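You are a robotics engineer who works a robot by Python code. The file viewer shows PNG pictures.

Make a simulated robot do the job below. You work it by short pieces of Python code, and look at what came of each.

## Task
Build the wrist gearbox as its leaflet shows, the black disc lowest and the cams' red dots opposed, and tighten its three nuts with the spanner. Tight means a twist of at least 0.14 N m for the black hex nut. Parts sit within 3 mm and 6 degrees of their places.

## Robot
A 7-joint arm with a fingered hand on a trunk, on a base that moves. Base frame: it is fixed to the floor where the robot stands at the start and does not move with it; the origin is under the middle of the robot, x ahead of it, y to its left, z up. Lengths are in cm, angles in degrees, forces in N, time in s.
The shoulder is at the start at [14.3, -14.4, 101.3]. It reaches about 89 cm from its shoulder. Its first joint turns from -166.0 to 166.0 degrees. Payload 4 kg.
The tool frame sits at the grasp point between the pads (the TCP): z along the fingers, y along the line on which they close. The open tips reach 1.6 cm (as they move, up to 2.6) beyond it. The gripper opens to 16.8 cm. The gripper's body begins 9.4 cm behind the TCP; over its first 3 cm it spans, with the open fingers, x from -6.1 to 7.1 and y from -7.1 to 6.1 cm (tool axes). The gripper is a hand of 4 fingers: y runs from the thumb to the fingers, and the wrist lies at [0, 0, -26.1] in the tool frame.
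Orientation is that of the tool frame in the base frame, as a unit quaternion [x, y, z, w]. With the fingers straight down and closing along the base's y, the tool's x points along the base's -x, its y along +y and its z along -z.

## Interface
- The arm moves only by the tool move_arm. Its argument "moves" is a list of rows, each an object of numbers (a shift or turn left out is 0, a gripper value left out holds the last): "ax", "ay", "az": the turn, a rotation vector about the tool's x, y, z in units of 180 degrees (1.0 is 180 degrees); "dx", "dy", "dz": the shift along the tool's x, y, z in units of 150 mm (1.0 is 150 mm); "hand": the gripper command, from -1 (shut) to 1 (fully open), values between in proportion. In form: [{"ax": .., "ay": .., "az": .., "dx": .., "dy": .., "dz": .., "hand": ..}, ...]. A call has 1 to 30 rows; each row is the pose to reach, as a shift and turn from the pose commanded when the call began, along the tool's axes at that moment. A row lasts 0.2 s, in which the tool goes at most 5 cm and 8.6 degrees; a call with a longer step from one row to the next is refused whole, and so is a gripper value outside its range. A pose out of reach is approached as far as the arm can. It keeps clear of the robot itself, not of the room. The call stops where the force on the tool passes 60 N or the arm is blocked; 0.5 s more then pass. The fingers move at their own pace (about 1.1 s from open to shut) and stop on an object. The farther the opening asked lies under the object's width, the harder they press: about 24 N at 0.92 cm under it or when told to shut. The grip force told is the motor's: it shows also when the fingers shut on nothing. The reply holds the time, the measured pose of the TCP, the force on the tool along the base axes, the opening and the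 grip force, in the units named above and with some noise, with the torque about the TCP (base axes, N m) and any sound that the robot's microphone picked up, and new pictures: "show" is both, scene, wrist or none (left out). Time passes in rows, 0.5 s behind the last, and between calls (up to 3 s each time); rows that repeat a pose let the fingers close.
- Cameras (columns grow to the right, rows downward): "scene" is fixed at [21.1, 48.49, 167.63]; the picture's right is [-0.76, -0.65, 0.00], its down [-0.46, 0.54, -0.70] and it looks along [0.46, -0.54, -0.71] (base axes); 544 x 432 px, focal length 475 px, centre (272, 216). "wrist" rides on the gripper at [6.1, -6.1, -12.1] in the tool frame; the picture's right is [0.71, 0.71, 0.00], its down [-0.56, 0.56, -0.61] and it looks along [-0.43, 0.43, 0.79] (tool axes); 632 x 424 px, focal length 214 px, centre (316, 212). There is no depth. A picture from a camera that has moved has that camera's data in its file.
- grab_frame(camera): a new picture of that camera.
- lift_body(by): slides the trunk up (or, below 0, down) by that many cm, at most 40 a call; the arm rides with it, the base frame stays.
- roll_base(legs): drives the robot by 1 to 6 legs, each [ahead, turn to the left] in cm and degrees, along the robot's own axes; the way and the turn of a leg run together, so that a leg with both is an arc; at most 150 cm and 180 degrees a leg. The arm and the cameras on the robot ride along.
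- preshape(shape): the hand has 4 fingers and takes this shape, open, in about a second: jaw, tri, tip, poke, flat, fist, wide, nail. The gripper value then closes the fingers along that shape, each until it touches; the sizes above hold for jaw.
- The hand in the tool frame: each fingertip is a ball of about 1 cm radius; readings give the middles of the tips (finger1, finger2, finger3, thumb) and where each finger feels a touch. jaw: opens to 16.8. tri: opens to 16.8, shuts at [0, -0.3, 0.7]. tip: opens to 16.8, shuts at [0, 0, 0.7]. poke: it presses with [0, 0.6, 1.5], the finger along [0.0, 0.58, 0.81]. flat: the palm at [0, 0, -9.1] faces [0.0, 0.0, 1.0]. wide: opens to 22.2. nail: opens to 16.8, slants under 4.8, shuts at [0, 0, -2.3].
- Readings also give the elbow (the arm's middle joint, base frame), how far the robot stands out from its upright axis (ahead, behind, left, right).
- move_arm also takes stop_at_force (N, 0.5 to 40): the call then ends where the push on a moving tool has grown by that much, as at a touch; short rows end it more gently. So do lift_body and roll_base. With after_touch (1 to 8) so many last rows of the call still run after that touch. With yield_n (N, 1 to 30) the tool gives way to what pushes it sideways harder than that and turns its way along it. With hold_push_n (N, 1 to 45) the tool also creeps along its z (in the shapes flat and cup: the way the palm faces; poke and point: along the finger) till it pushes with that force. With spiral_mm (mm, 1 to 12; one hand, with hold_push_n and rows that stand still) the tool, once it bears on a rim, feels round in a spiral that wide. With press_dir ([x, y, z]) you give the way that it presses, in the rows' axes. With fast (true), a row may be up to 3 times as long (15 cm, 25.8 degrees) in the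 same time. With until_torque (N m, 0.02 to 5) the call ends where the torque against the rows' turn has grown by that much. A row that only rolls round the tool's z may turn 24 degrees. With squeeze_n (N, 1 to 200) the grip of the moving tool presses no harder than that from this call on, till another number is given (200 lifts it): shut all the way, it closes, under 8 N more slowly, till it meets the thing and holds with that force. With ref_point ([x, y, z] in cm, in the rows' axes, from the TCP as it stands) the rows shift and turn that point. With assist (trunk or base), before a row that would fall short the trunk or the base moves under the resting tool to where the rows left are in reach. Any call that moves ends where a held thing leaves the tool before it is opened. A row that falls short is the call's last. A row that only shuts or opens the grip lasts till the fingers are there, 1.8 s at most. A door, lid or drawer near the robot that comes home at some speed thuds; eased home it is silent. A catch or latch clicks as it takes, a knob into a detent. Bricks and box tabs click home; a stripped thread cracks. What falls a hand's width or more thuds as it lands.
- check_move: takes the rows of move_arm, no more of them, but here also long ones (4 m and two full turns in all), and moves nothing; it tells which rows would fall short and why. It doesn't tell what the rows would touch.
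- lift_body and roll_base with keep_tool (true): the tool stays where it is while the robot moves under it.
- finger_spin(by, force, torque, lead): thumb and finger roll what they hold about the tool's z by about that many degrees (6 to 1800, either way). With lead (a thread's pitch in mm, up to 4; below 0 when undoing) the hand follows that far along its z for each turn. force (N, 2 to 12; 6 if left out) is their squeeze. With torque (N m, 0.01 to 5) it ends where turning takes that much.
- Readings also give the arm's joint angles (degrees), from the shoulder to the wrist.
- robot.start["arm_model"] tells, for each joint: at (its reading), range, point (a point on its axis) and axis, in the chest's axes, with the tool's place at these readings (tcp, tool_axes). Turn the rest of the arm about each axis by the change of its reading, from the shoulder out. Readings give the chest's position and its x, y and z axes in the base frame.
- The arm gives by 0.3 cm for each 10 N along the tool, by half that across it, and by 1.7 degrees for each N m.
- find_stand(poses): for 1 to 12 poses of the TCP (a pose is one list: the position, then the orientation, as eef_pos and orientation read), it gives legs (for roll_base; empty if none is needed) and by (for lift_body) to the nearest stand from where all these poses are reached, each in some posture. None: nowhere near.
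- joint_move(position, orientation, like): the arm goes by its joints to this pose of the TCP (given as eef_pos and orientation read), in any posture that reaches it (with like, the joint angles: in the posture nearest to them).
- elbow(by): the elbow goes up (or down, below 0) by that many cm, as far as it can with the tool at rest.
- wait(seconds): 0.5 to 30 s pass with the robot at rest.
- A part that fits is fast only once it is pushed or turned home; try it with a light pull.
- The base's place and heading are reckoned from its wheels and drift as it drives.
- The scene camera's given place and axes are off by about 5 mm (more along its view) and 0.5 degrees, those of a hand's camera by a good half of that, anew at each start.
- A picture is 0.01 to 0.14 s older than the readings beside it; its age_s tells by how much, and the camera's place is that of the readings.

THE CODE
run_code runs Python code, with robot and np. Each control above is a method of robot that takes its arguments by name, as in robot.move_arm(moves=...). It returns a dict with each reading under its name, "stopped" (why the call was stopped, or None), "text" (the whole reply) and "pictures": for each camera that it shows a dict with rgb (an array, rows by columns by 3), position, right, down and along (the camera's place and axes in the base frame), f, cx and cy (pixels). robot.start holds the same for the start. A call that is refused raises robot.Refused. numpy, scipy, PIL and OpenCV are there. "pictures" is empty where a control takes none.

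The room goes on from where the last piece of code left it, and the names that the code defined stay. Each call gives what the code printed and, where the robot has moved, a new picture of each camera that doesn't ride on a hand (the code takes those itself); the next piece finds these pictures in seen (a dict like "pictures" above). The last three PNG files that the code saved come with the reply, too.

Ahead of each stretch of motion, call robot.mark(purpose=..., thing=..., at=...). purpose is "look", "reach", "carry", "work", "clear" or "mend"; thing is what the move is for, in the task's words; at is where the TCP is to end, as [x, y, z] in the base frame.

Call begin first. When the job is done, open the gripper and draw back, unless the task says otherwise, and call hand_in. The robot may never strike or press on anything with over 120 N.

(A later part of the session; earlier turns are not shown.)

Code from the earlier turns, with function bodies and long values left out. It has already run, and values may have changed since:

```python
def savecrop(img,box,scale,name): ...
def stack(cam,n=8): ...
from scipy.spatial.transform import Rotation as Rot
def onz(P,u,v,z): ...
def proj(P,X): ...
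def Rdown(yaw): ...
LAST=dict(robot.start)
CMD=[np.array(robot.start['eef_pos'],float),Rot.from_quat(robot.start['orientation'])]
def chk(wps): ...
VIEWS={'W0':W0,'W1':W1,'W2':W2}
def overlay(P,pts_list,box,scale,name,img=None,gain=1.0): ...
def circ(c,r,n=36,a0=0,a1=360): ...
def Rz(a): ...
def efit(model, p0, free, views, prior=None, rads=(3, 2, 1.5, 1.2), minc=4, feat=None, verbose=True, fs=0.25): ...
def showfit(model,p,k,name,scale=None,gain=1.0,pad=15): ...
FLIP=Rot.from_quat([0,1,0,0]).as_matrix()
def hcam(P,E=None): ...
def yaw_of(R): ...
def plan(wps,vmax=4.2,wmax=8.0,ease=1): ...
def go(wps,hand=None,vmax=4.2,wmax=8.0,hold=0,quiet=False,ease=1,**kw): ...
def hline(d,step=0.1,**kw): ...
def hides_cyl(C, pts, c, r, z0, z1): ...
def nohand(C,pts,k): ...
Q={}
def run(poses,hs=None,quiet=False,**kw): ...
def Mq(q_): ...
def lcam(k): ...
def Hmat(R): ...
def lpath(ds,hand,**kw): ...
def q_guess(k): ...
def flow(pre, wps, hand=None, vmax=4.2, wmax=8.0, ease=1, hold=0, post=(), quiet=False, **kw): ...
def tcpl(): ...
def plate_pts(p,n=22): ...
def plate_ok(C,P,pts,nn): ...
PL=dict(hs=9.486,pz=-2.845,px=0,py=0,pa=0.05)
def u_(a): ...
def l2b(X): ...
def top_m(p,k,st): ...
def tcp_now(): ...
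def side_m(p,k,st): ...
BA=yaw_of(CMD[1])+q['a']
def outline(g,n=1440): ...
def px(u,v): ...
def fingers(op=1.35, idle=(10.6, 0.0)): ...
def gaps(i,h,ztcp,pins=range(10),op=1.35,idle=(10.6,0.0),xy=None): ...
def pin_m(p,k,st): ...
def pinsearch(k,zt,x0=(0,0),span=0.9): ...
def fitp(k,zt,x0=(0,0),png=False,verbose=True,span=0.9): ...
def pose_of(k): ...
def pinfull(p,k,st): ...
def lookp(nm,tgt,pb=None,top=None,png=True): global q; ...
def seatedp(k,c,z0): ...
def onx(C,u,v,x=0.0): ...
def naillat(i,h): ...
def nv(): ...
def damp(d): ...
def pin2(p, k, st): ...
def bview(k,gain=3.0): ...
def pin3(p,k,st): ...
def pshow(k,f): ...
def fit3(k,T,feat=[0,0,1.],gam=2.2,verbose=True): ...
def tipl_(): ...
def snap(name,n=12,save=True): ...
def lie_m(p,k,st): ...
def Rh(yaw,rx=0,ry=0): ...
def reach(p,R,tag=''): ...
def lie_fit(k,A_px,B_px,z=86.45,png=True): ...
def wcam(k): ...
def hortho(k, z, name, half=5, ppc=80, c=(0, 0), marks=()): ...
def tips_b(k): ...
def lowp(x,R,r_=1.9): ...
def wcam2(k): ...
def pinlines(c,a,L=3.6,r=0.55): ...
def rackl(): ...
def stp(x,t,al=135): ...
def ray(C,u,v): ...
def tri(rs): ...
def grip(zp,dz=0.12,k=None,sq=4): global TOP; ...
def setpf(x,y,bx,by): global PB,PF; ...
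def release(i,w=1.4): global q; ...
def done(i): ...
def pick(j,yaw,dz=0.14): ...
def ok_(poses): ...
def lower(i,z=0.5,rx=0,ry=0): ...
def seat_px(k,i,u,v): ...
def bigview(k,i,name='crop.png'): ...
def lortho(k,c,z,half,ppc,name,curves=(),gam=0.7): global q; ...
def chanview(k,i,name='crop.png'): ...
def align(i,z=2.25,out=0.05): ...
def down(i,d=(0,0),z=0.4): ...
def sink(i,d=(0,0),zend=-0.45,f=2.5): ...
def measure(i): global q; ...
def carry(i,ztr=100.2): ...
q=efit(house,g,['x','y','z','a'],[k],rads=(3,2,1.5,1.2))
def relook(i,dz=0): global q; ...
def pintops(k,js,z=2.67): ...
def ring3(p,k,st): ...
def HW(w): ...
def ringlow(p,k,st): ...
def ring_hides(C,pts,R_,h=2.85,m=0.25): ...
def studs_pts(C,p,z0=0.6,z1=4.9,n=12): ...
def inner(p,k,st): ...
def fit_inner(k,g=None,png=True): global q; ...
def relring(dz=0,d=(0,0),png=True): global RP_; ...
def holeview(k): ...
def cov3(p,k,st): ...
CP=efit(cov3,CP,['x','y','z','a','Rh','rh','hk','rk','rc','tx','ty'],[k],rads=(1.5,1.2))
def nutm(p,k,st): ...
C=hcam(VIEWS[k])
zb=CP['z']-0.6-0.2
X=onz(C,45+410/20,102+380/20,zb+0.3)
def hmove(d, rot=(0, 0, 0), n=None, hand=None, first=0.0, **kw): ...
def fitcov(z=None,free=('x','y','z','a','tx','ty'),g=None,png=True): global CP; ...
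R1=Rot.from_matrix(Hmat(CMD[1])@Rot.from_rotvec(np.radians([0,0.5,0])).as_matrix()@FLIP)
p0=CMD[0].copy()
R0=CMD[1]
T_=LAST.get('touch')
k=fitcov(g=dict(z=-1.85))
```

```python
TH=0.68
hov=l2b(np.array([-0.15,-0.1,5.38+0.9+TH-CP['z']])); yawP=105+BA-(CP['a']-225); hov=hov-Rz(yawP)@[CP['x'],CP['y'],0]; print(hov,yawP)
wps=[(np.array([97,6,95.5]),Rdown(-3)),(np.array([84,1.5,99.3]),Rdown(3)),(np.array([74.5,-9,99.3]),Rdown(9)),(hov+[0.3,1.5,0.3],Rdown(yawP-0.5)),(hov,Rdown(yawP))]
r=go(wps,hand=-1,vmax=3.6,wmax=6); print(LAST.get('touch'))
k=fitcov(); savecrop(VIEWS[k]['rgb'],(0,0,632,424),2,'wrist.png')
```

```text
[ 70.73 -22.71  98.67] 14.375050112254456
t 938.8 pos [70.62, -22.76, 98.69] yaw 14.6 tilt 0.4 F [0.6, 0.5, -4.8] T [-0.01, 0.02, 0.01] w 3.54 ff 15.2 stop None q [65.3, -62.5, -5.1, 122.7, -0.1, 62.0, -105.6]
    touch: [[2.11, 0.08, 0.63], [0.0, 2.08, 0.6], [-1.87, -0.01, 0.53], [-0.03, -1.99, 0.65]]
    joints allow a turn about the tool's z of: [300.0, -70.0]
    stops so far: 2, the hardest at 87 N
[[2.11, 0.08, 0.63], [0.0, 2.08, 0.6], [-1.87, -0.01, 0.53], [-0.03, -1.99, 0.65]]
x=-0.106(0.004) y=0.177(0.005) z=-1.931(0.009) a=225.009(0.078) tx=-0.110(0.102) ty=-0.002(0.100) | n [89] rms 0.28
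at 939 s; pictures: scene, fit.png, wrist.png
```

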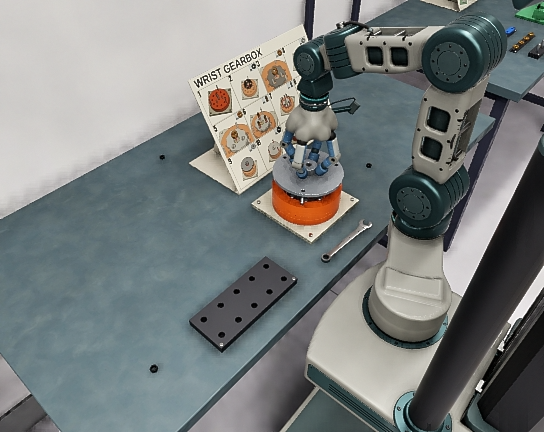

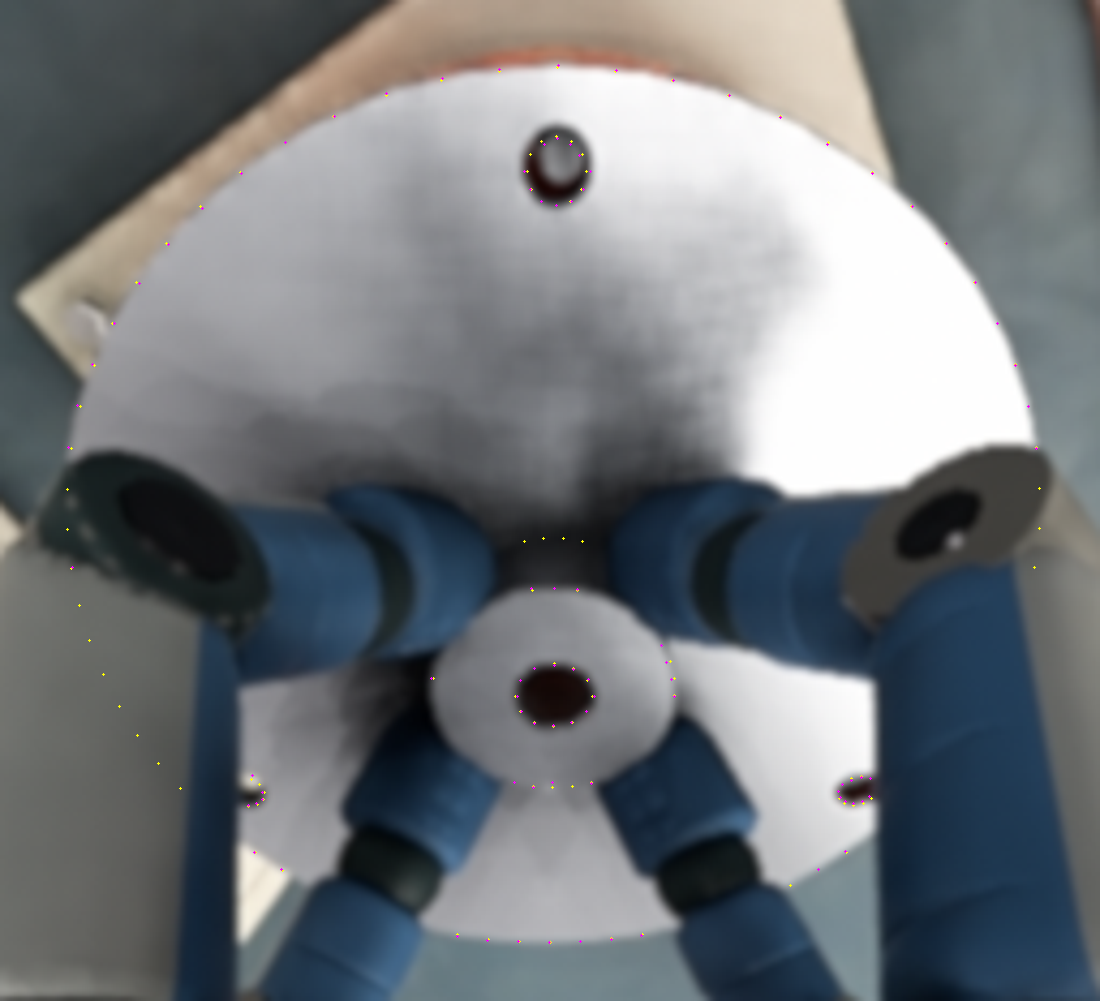

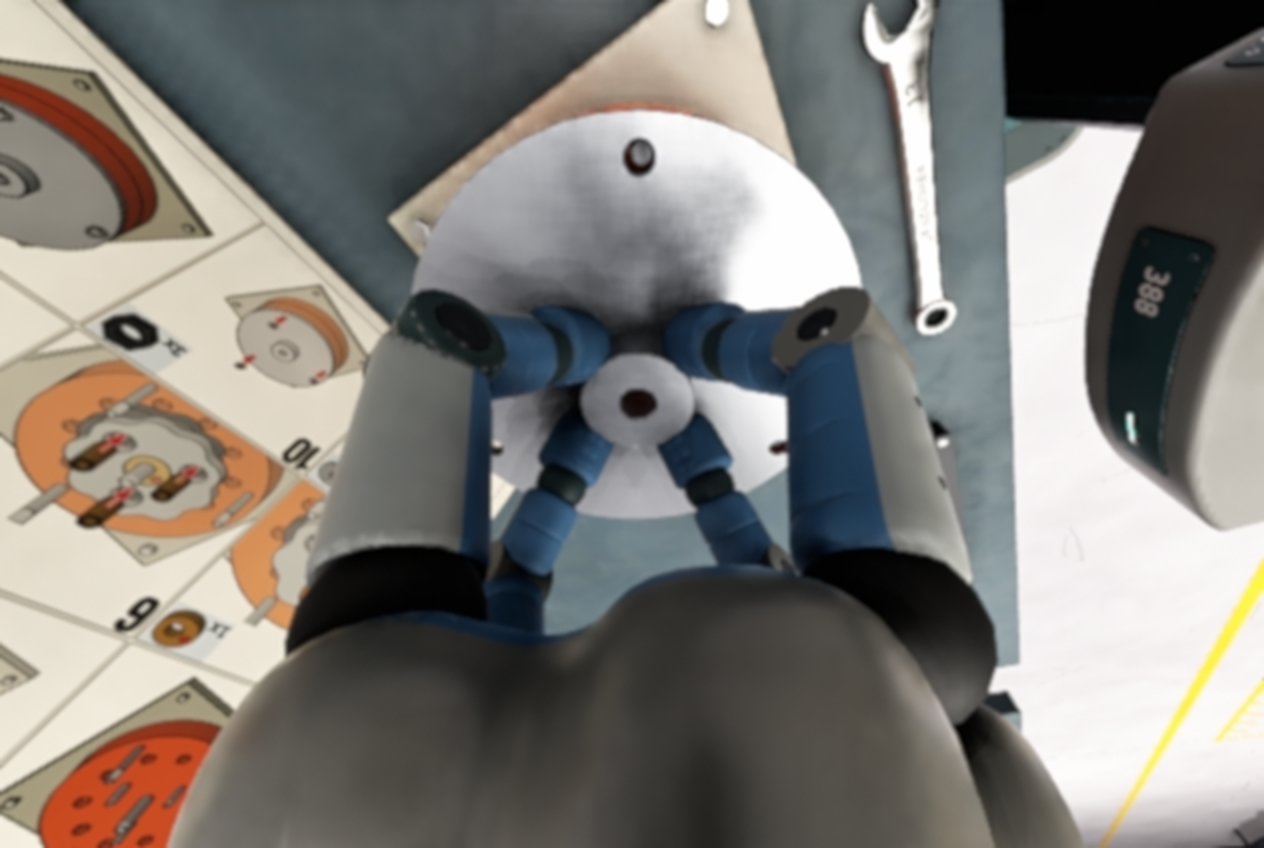

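```python
def disc_hides(C,pts,R_,m=0.25):
    M=Mq(R_); c=np.array([R_['x'],R_['y'],R_['z']]); o=M.T@(C['position']-c); X=(pts-c)@M; hid=np.zeros(len(pts),bool)
    for z in (0,-0.7):
        s=(z-o[2])/(X[:,2]-o[2]); Y=o+s[:,None]*(X-o); hid|=(s<1)&(np.hypot(Y[:,0],Y[:,1])<R_['Ro']+m)
    return hid
def plate_dense():
    b_,tb_,nb=plate_pts(PL); return b_,tb_,nb
def under(p,k,st):
    P=VIEWS[k]; C=hcam(P); M=Mq(p); c=np.array([p['x'],p['y'],p['z']]); b_,tb_,nb=plate_pts(PL)
    L=[(b_,tb_),circ(u_(330)*7.17+[0,0,5.35],p['rs'],12)[:2]]
    pts=np.vstack([l[0] for l in L])@M.T+c; tan=np.vstack([l[1] for l in L])@M.T; n0=len(b_)
    if st is None:
        st=nohand(C,pts,k); o=M.T@(C['position']-c); pl=(pts-c)@M
        st[:n0]&=plate_ok(C,P,pts[:n0],nb@M.T)&~hides_cyl(dict(position=o),pl[:n0],(0,0),8.5,-2.85,3.0)&~disc_hides(C,pts[:n0],CP); st[n0:]=True
    return C,pts,tan,st,st
def fit_under(k,png=True):
    global q
    g=dict(q_guess(k),rs=0.27)
    g=efit(under,g,['x','y','z','a'],[k],rads=(4,3,2),verbose=False,prior=dict(z=(g['z'],0.1)))
    q=efit(under,g,['x','y','z','a','rs'],[k],rads=(1.5,1.2)); Q[k]=q
    if png: showfit(under,q,k,'fit.png')
    c=np.array([q['x'],q['y'],q['z']]); loc=lambda v:Mq(q).T@(np.array([CP['x'],CP['y'],CP['z']])+Mq(CP)@v-c); B=loc(np.array([0,0,-TH])); n=Mq(q).T@Mq(CP)[:,2]
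    da=(CP['a']-q['a']-330+60)%120-60; print('cover bottom',B.round(3),'turn %.2f'%da,'tilt',np.degrees(n[:2]).round(2),'tcp',tcpl().round(2),'near hole',(loc(np.array([7.165,0,-TH]))-u_(330)*7.17).round(2))
    C=hcam(VIEWS[k]); M=Mq(CP); c=np.array([CP['x'],CP['y'],CP['z']]); Cl=lcam(k)
    overlay(C,[proj(C,circ((7.165,0,0),0.42,30)[0]@M.T+c),proj(C,circ((7.165,0,-TH),0.42,30)[0]@M.T+c),proj(Cl,circ(u_(330)*7.17+[0,0,5.35],0.3,24)[0])],(302,60,338,96),22,'crop.png',gain=1.2)
    return B,da,n
B,da,n=fit_under(k)
```

```text
x=-0.145(0.009) y=0.235(0.006) z=-8.821(0.032) a=-105.333(0.067) rs=0.284(0.006) | n [30] rms 0.15
cover bottom [0.04 0.01 6.21] turn 0.34 tilt [-0.17 -0.39] tcp [0.18 0.15 8.82] near hole [0.06 0.05 6.2 ]
at 939 s; pictures: fit.png, crop.png
```

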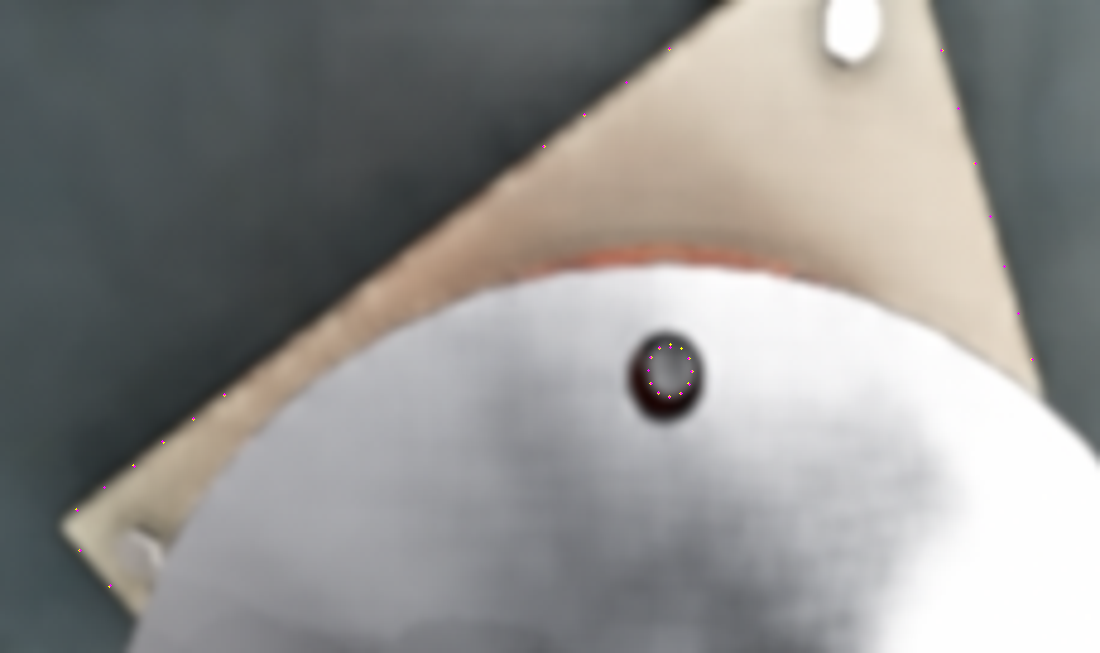

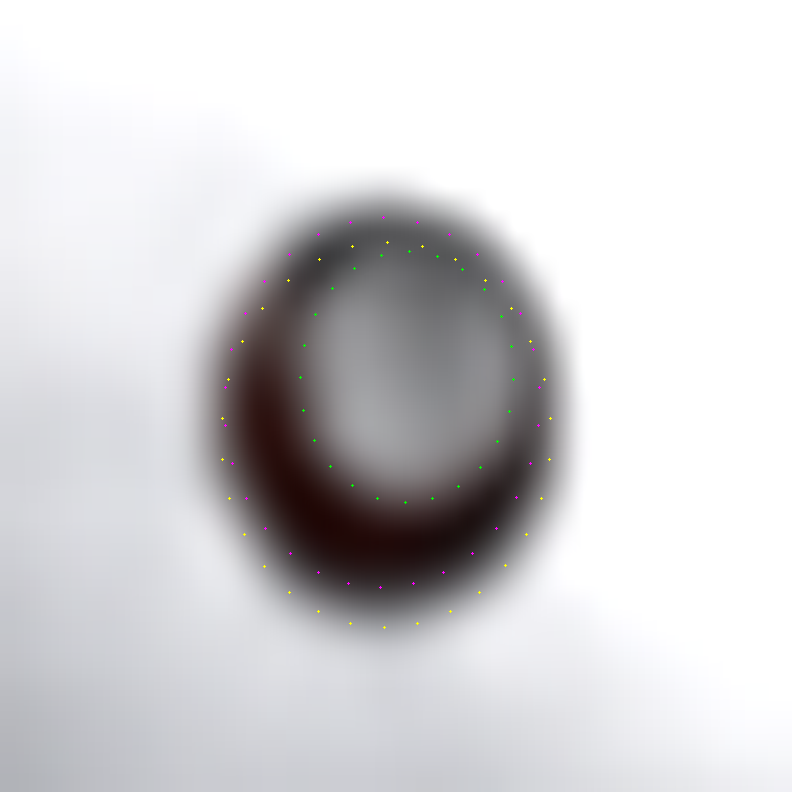

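```python
r=lpath([(0,0,-0.25,-0.1),(-0.01,0,-0.5,-0.2),(-0.01,0,-0.65,-0.2)],-1,quiet=True); print(LAST['ft_force'],LAST['ft_torque'])
k=fitcov(png=False); B,da,n=fit_under(k,png=False)
```

```text
[-0.2, 1.0, -5.0] [0.0, -0.03, -0.01]
x=-0.111(0.004) y=0.177(0.004) z=-1.933(0.009) a=224.894(0.079) tx=-0.121(0.100) ty=-0.080(0.102) | n [89] rms 0.27
x=-0.143(0.008) y=0.195(0.006) z=-8.162(0.037) a=-104.893(0.066) rs=0.300(0.006) | n [30] rms 0.20
cover bottom [0.   0.   5.55] turn -0.21 tilt [-0.16 -0.46] tcp [0.14 0.14 8.16] near hole [-0.01 -0.02  5.54]
at 940 s; pictures: scene, crop.png
```

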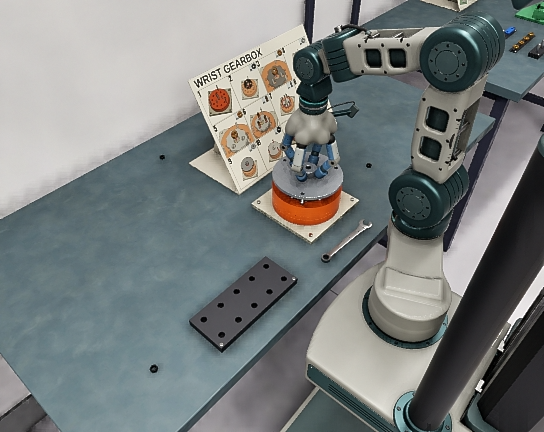

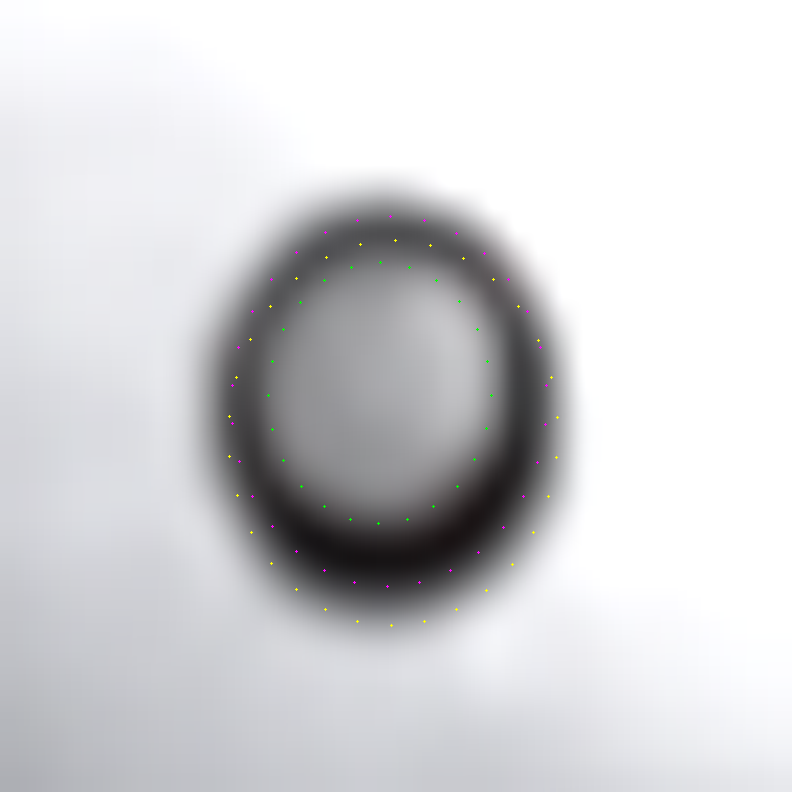

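```python
r=lpath([(0,0,z) for z in (-0.15,-0.3,-0.45,-0.65,-0.9,-1.15,-1.4,-1.7,-2.0,-2.25,-2.42,-2.56,-2.7,-2.82,-2.94)],-1,quiet=True,stop_at_force=6.5); print(r['stopped'],LAST['ft_force'],LAST['ft_torque'],LAST['eef_pos'],LAST.get('touch'))
k=fitcov(png=True); B,da,n=fit_under(k,png=False)
```

```text
t 942.6 pos [70.68, -22.53, 96.04] yaw 14.1 tilt 0.4 F [-0.6, -1.3, -4.6] T [0.05, -0.01, 0.02] w 3.58 ff 14.7 stop stopped in row 11: the force on the tool changed by as much as was asked; the commanded pose now lies on the row's line, as far along as the tool got q [65.0, -62.5, -2.8, 125.9, 0.1, 56.6, -105.0]
    touch: [[2.07, -0.03, 0.61], [0.0, 2.01, 0.54], [-1.81, -0.01, 0.58], [-0.01, -1.87, 0.59]]
    joints allow a turn about the tool's z of: [300.0, -70.0]
    stops so far: 2, the hardest at 87 N
    stopped in row 11: the force on the tool changed by as much as was asked; the commanded pose now lies on the row's line, as far along as the tool got
   tips [[2.73, -0.02, 0.6], [-0.05, 2.59, 0.62], [-2.45, -0.03, 0.57], [-0.03, -2.55, 0.54]]
stopped in row 11: the force on the tool changed by as much as was asked; the commanded pose now lies on the row's line, as far along as the tool got [-0.6, -1.3, -4.6] [0.05, -0.01, 0.02] [70.68, -22.53, 96.04] [[2.07, -0.03, 0.61], [0.0, 2.01, 0.54], [-1.81, -0.01, 0.58], [-0.01, -1.87, 0.59]]
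x=-0.142(0.005) y=0.179(0.004) z=-1.915(0.009) a=224.621(0.071) tx=0.477(0.096) ty=0.774(0.107) | n [86] rms 0.28
x=-0.287(0.010) y=-0.018(0.008) z=-6.305(0.029) a=-103.710(0.076) rs=0.235(0.008) | n [23] rms 0.27
cover bottom [-0.23  0.06  3.71] turn -1.67 tilt [0.21 0.51] tcp [-0.09  0.24  6.31] near hole [-0.35 -0.12  3.72]
at 943 s; pictures: scene, fit.png, crop.png
```

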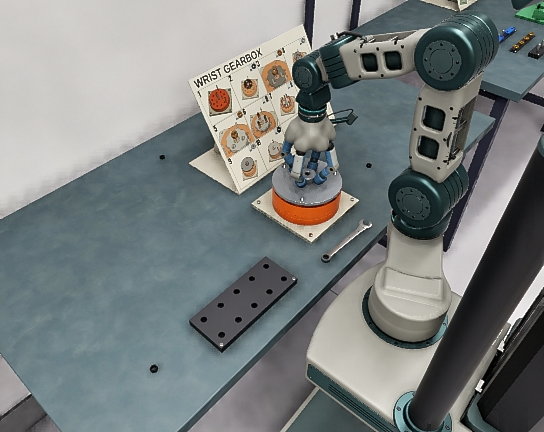

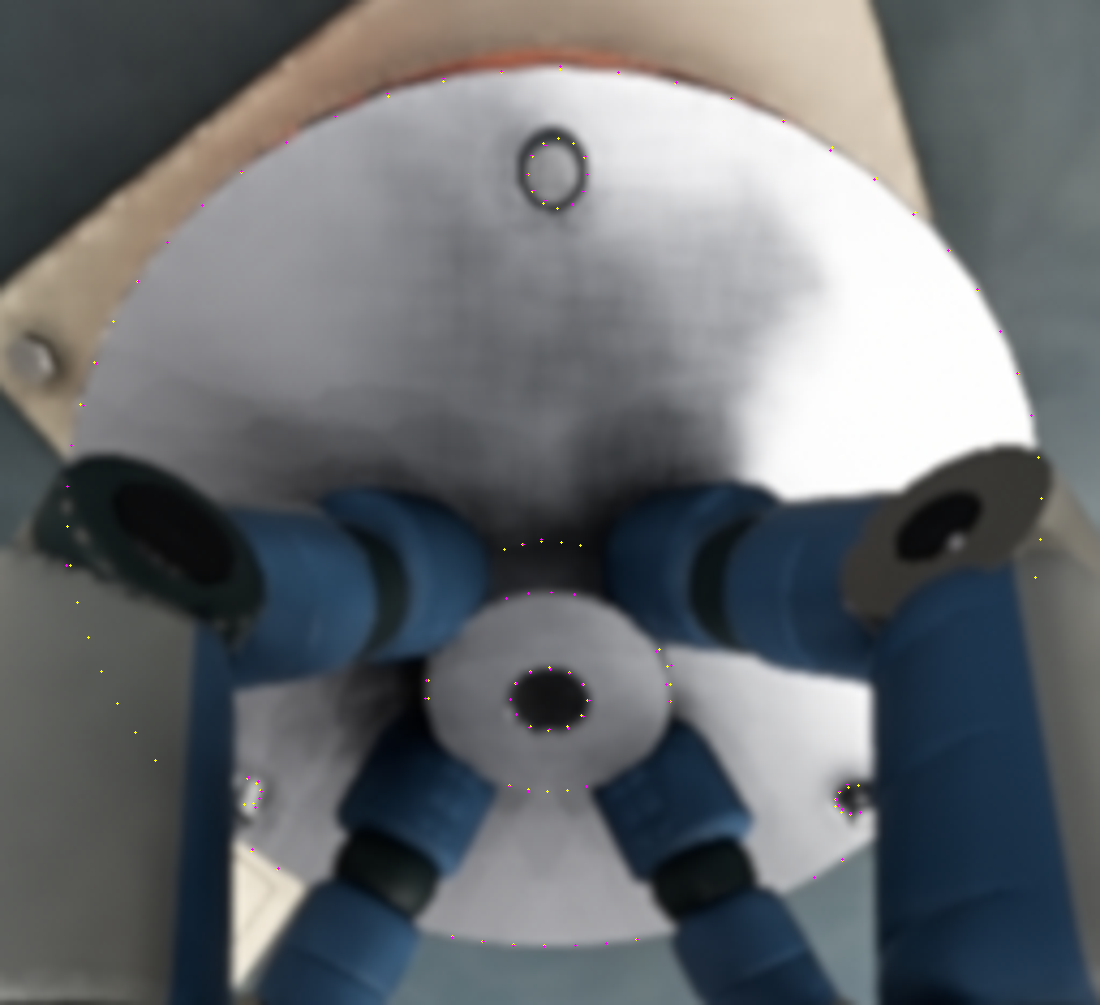

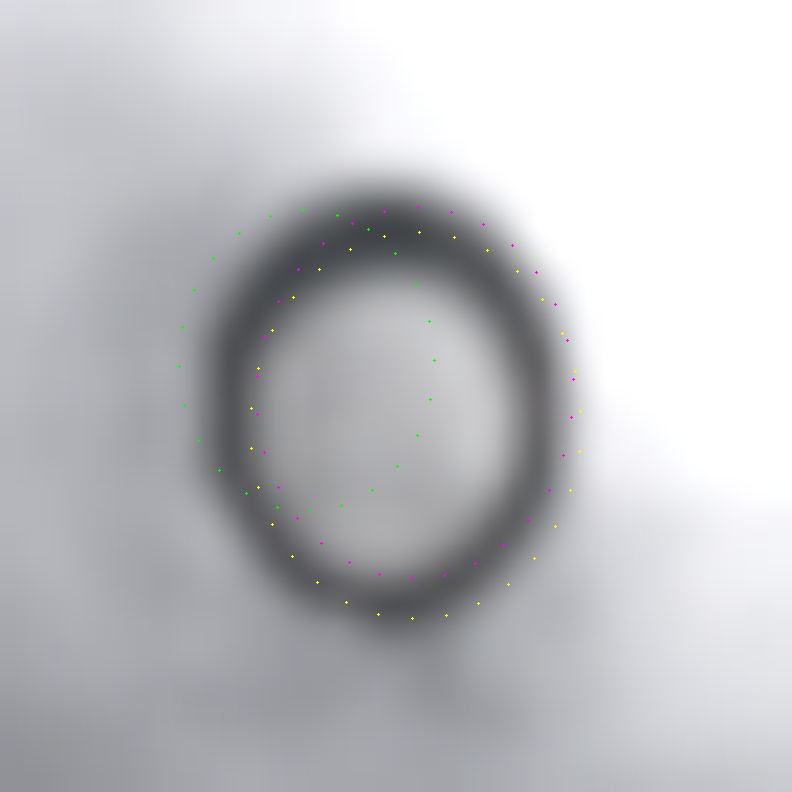

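```python
r=lpath([(0.03,0,-0.12*n) for n in range(1,11)],-1,quiet=True,stop_at_force=8); print(r['stopped'],LAST['ft_force'],LAST['ft_torque'],LAST['eef_pos'],LAST.get('touch'))
k=nv(); snap(k,12)
S=stack('scene',8); savecrop(S['rgb'],(250,150,365,245),8,'sc.png')
```

```text
t 944.2 pos [70.55, -22.81, 95.74] yaw 14.1 tilt 0.4 F [-0.5, 0.4, -5.2] T [0.0, -0.01, 0.03] w 3.59 ff 14.6 stop stopped in row 5: the force on the tool changed by as much as was asked; the commanded pose now lies on the row's line, as far along as the tool got q [65.1, -62.0, -2.3, 125.8, -0.6, 56.4, -105.0]
    touch: [[2.05, -0.01, 0.61], [-0.02, 1.89, 0.62], [-1.77, 0.02, 0.63], [-0.01, -1.93, 0.61]]
    joints allow a turn about the tool's z of: [300.0, -70.0]
    stops so far: 2, the hardest at 87 N
    stopped in row 5: the force on the tool changed by as much as was asked; the commanded pose now lies on the row's line, as far along as the tool got
   tips [[2.81, -0.06, 0.59], [-0.05, 2.59, 0.62], [-2.45, -0.03, 0.57], [-0.03, -2.55, 0.54]]
stopped in row 5: the force on the tool changed by as much as was asked; the commanded pose now lies on the row's line, as far along as the tool got [-0.5, 0.4, -5.2] [0.0, -0.01, 0.03] [70.55, -22.81, 95.74] [[2.05, -0.01, 0.61], [-0.02, 1.89, 0.62], [-1.77, 0.02, 0.63], [-0.01, -1.93, 0.61]]
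at 944 s; pictures: scene, wrist.png, sc.png
```

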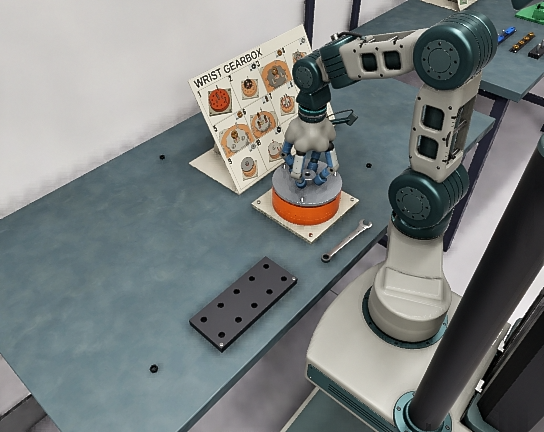

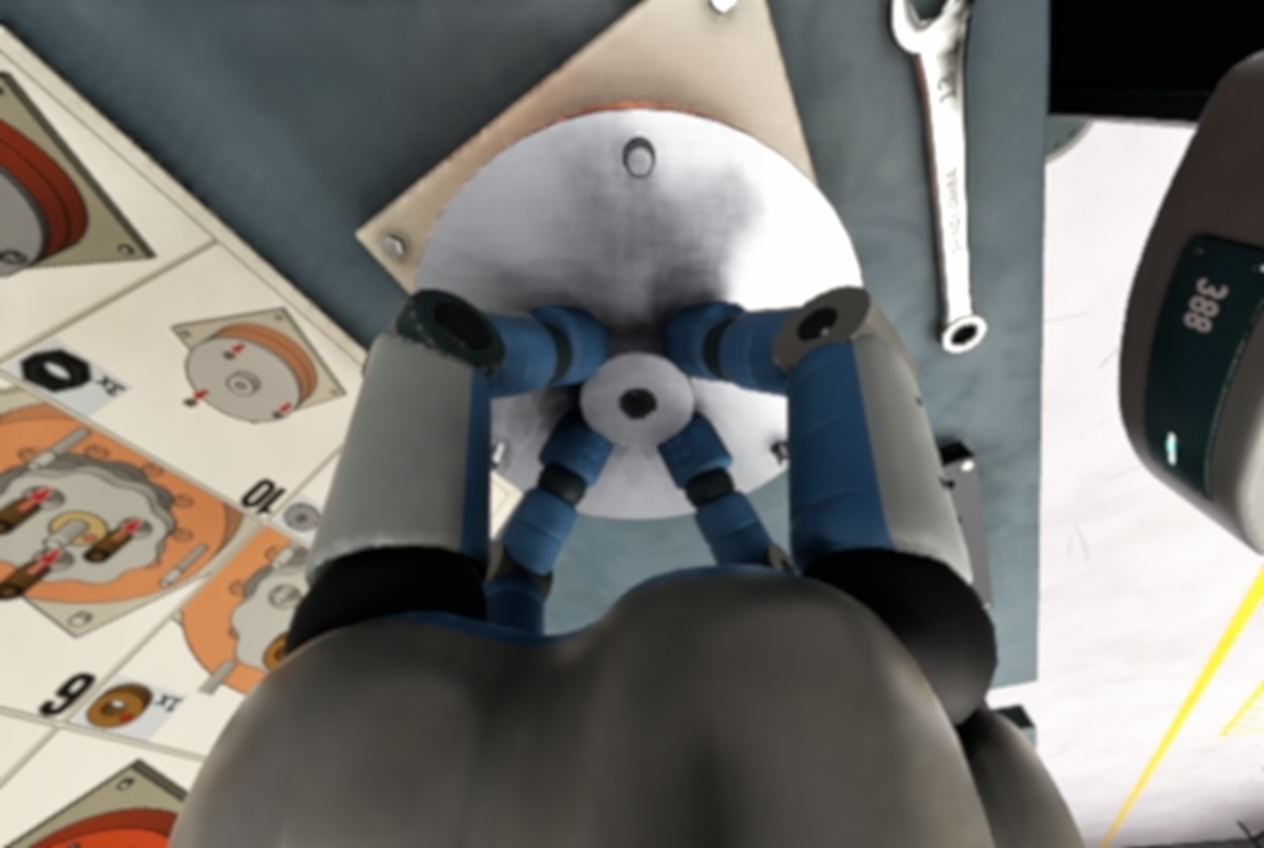

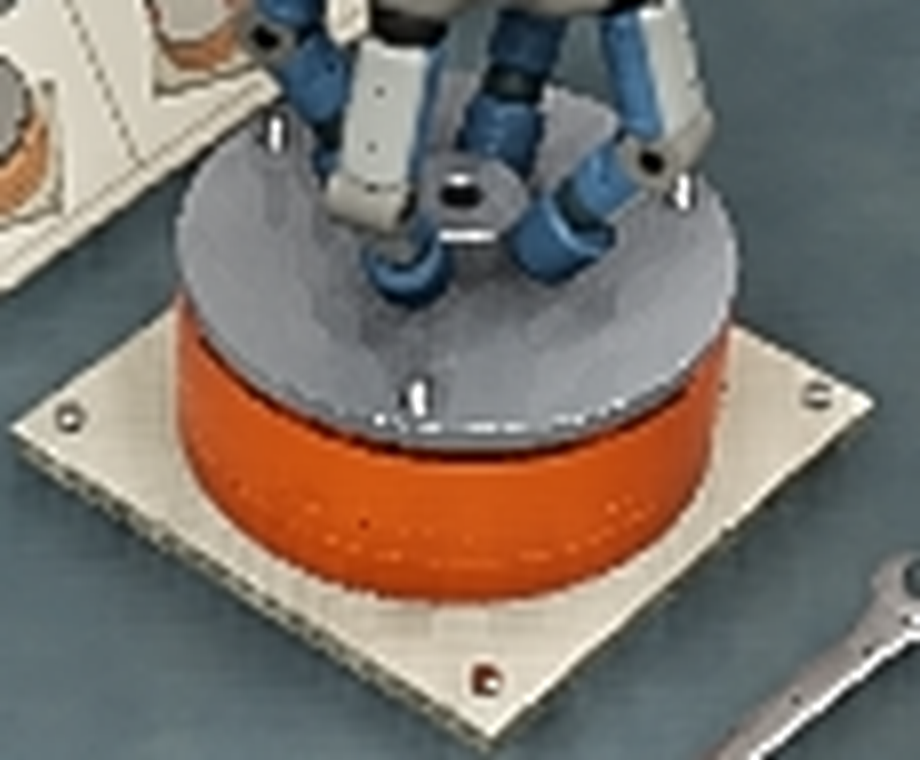

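```python
r=lpath([(0,0,-0.09*n) for n in range(1,7)]+[(0,0,-0.54)]*2,-1,quiet=True); print(r['stopped'],LAST['ft_force'],LAST.get('mean force'),LAST['ft_torque'],LAST['eef_pos'],LAST.get('touch'))
S=stack('scene',8); savecrop(S['rgb'],(250,150,365,245),8,'sc.png')
```

```text
None [1.5, -0.5, -0.5] [-0.08, -0.57, -2.22] [0.02, -0.03, 0.04] [70.67, -22.79, 95.51] [[2.13, -0.03, 0.54], [-0.04, 1.93, 0.46], [-1.85, 0.0, 0.44], [0.03, -1.94, 0.46]]
at 946 s; pictures: scene, sc.png
```

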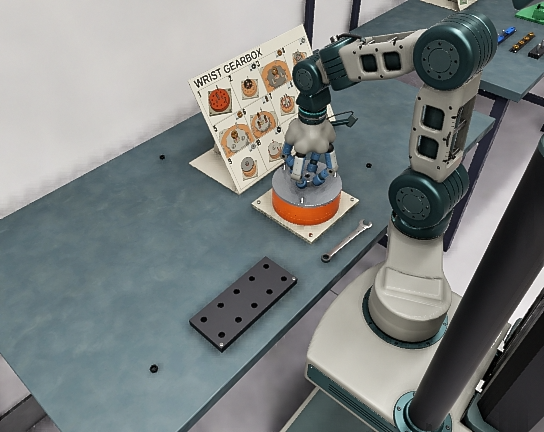

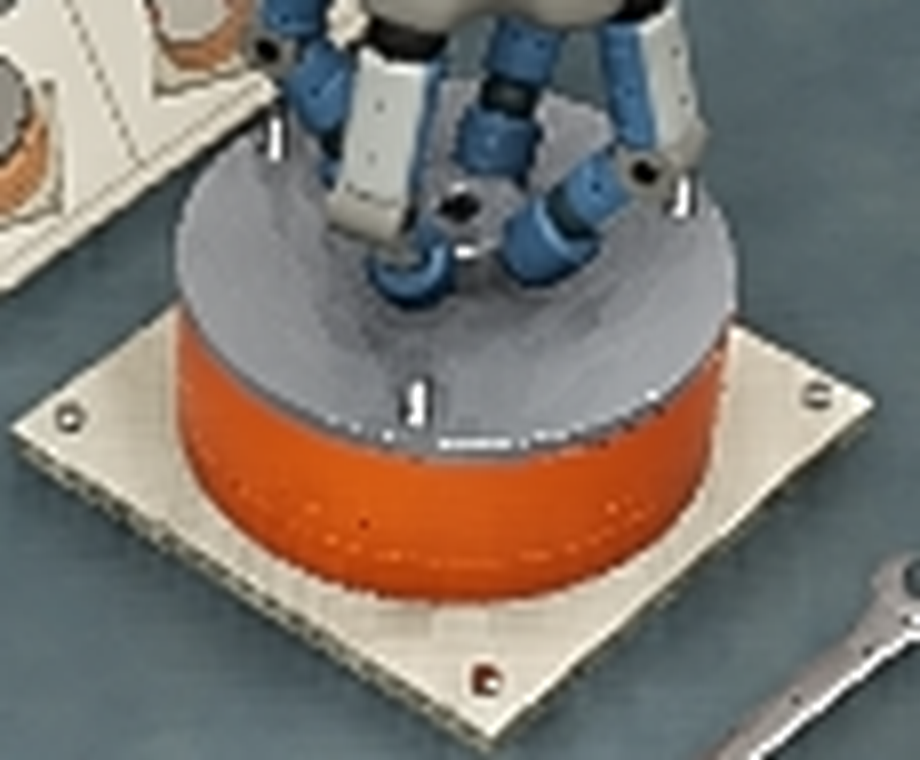

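```python
S=stack('scene',12); VIEWS['S2']=S
def scene_xy(u,v,z):
    X=onz(S,u,v,z); return X
for nm,(u,v) in dict(n1=(154.3,369.3),n2=(369,165.6),n3=(162.3,157.4),knob=(307.5,175)).items(): print(nm,onz(S,u,v,86.3 if nm!='knob' else 95.2).round(2))
N2=np.array([66.5,-45,85.95])
wps=[(np.array([70,-27,99.0]),Rdown(12)),(np.array([68,-37,97.0]),Rdown(5)),(N2+[0,0,4.6],Rdown(0))]
p0=CMD[0].copy(); pre=[(p0,CMD[1]),(p0+[0,0,0.8],CMD[1]),(p0+[0,0,2.3],CMD[1])]
c0=CMD[0]; CMD[0]=pre[-1][0]; P_=pre+plan(wps,4.4); CMD[0]=c0
r=chk(P_+[(N2+[0,0,1.7],Rdown(0)),(np.array([57,-45,87.7]),Rdown(0))])
```

```text
n1 [64.27 31.03 86.3 ]
n2 [ 66.05 -44.62  86.3 ]
n3 [111.29 -10.73  86.3 ]
knob [ 70.27 -22.06  95.2 ]
every row is in reach
fingertips at the last pose, as now bent (base frame): [[54.7, -45.0, 87.5], [57.1, -42.7, 87.4], [59.2, -45.0, 87.5], [57.1, -47.2, 87.5]]
at 946 s; pictures: scene
```

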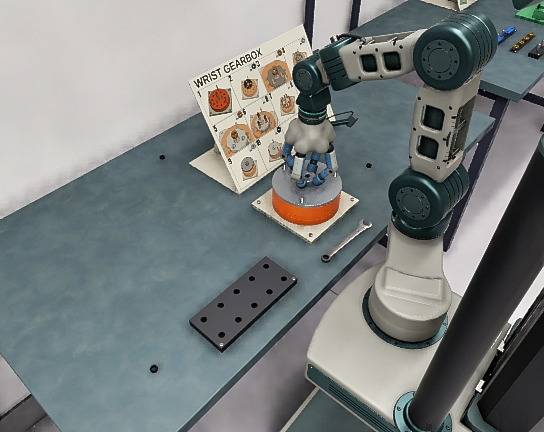

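```python
print(LAST['t'], LAST['eef_pos'], CMD[0])
N2=np.array([66.4,-45.2,85.95])
robot.mark(purpose='clear',thing='cover',at=[70.4,-24,98.5])
p0=CMD[0].copy(); R0=CMD[1]
r=run([(p0,R0),(p0+[0,0,0.6],R0),(p0+[0,0,2.0],R0)],[HW(5.6)]*3,squeeze_n=200,quiet=True); assert not r['stopped']
k=nv(); snap(k,12,save=False); CP=efit(cov3,dict(CP,z=CP['z']-2.0),['x','y','z','a'],[k],rads=(6,4,3,2,1.5)); print('cover top z',tcp_now()[2]+CP['z'], 'local',tcp_now()[2]+CP['z']-89.82)
robot.mark(purpose='reach',thing='black hex nut',at=[66.4,-45.2,87.8])
wps=[(np.array([70,-27,99.2]),Rdown(12)),(np.array([68,-37,97.2]),Rdown(5)),(N2+[0,0,4.6],Rdown(0))]
r=flow([],wps,hand=lambda i,n:None if i<2 else HW(3.0),vmax=4.4); print(LAST['fingertips'])
k=nv(); snap(k,16); savecrop(255*(VIEWS[k]['rgb']/255.)**0.7,(286,130,346,190),14,'crop.png')
```

```text
946.1 [70.67, -22.79, 95.51] [ 70.55 -22.81  95.2 ]
x=-0.029(0.004) y=0.085(0.005) z=-3.745(0.010) a=224.453(0.084) | n [136] rms 0.36
cover top z 93.52665755160675 local 3.706657551606753
t 950.6 pos [66.52, -45.19, 90.75] yaw 0.1 tilt 0.4 F [-1.1, -1.2, -0.4] T [0.0, 0.01, 0.0] w 3.04 ff 0.0 stop None q [79.9, -41.2, 17.1, 112.7, 0.2, 49.9, -127.3]
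    joints allow a turn about the tool's z of: [320.0, -50.0]
    stops so far: 2, the hardest at 87 N
[[2.34, 0.03, 0.58], [-0.04, 2.45, 0.73], [-2.43, 0.09, 0.54], [0.05, -2.33, 0.55]]
at 951 s; pictures: scene, wrist.png, crop.png
```

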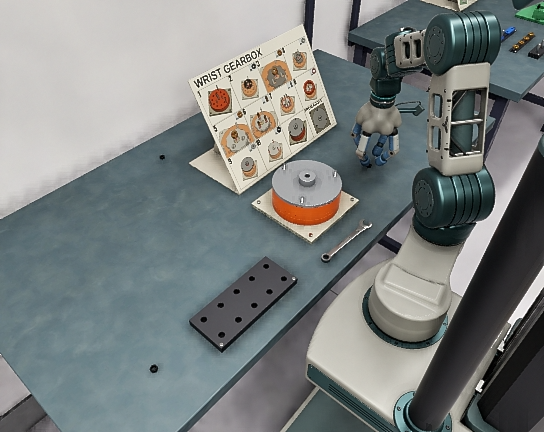

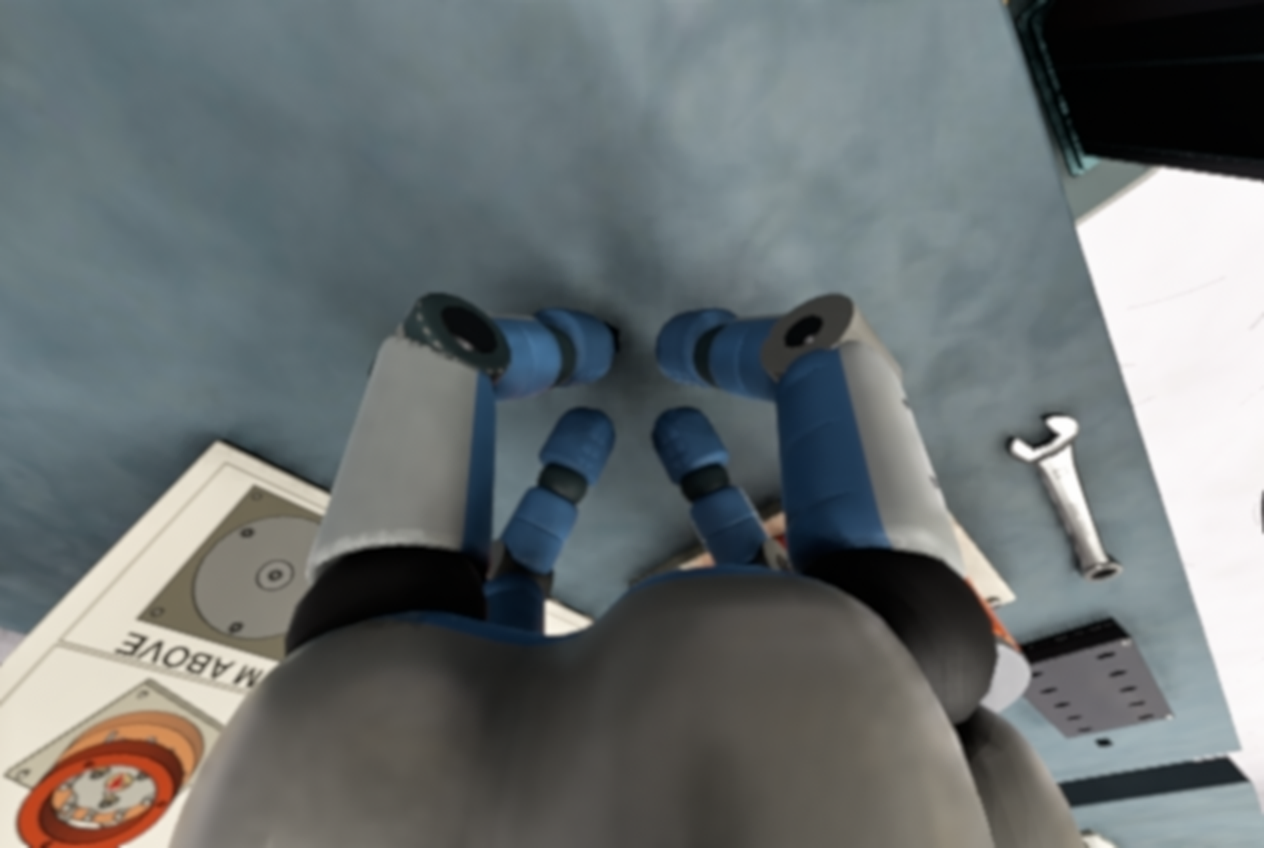

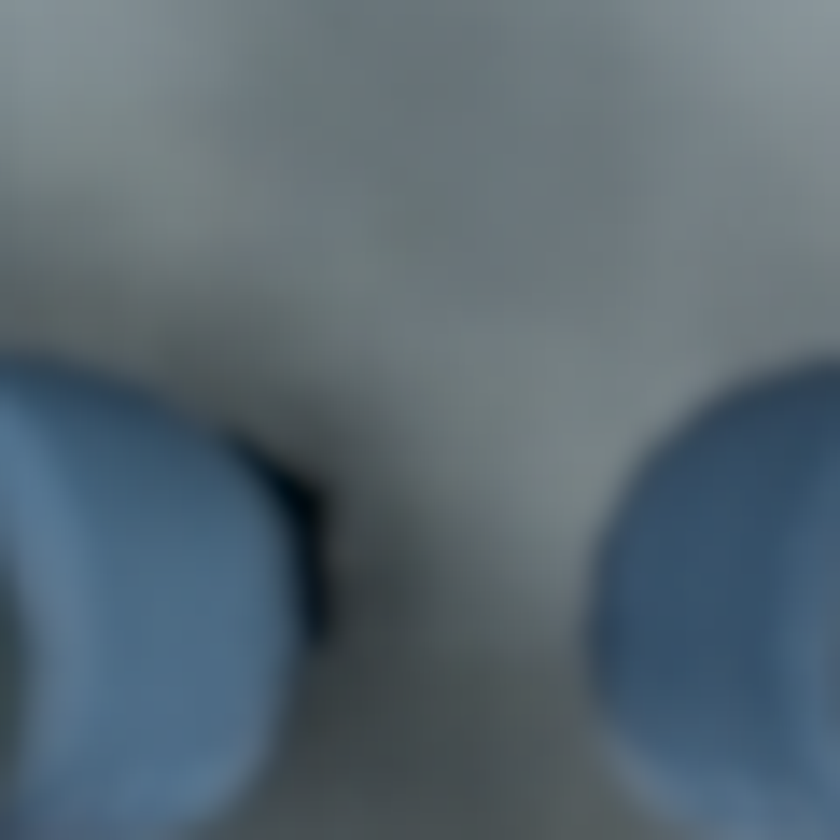

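```python
from PIL import Image
sc=robot.grab_frame(camera='scene'); wr=robot.grab_frame(camera='wrist')
def pic(r,c): return r['pictures'][c] if 'pictures' in r else r
Ps=pic(sc,'scene'); Pw=pic(wr,'wrist')
Image.fromarray(np.uint8(Ps['rgb'])).resize((1632,1296),Image.LANCZOS).save('s.png')
Image.fromarray(np.uint8(Pw['rgb'])).resize((1580,1060),Image.LANCZOS).save('w.png')
```

```text
at 951 s; pictures: s.png, w.png
```

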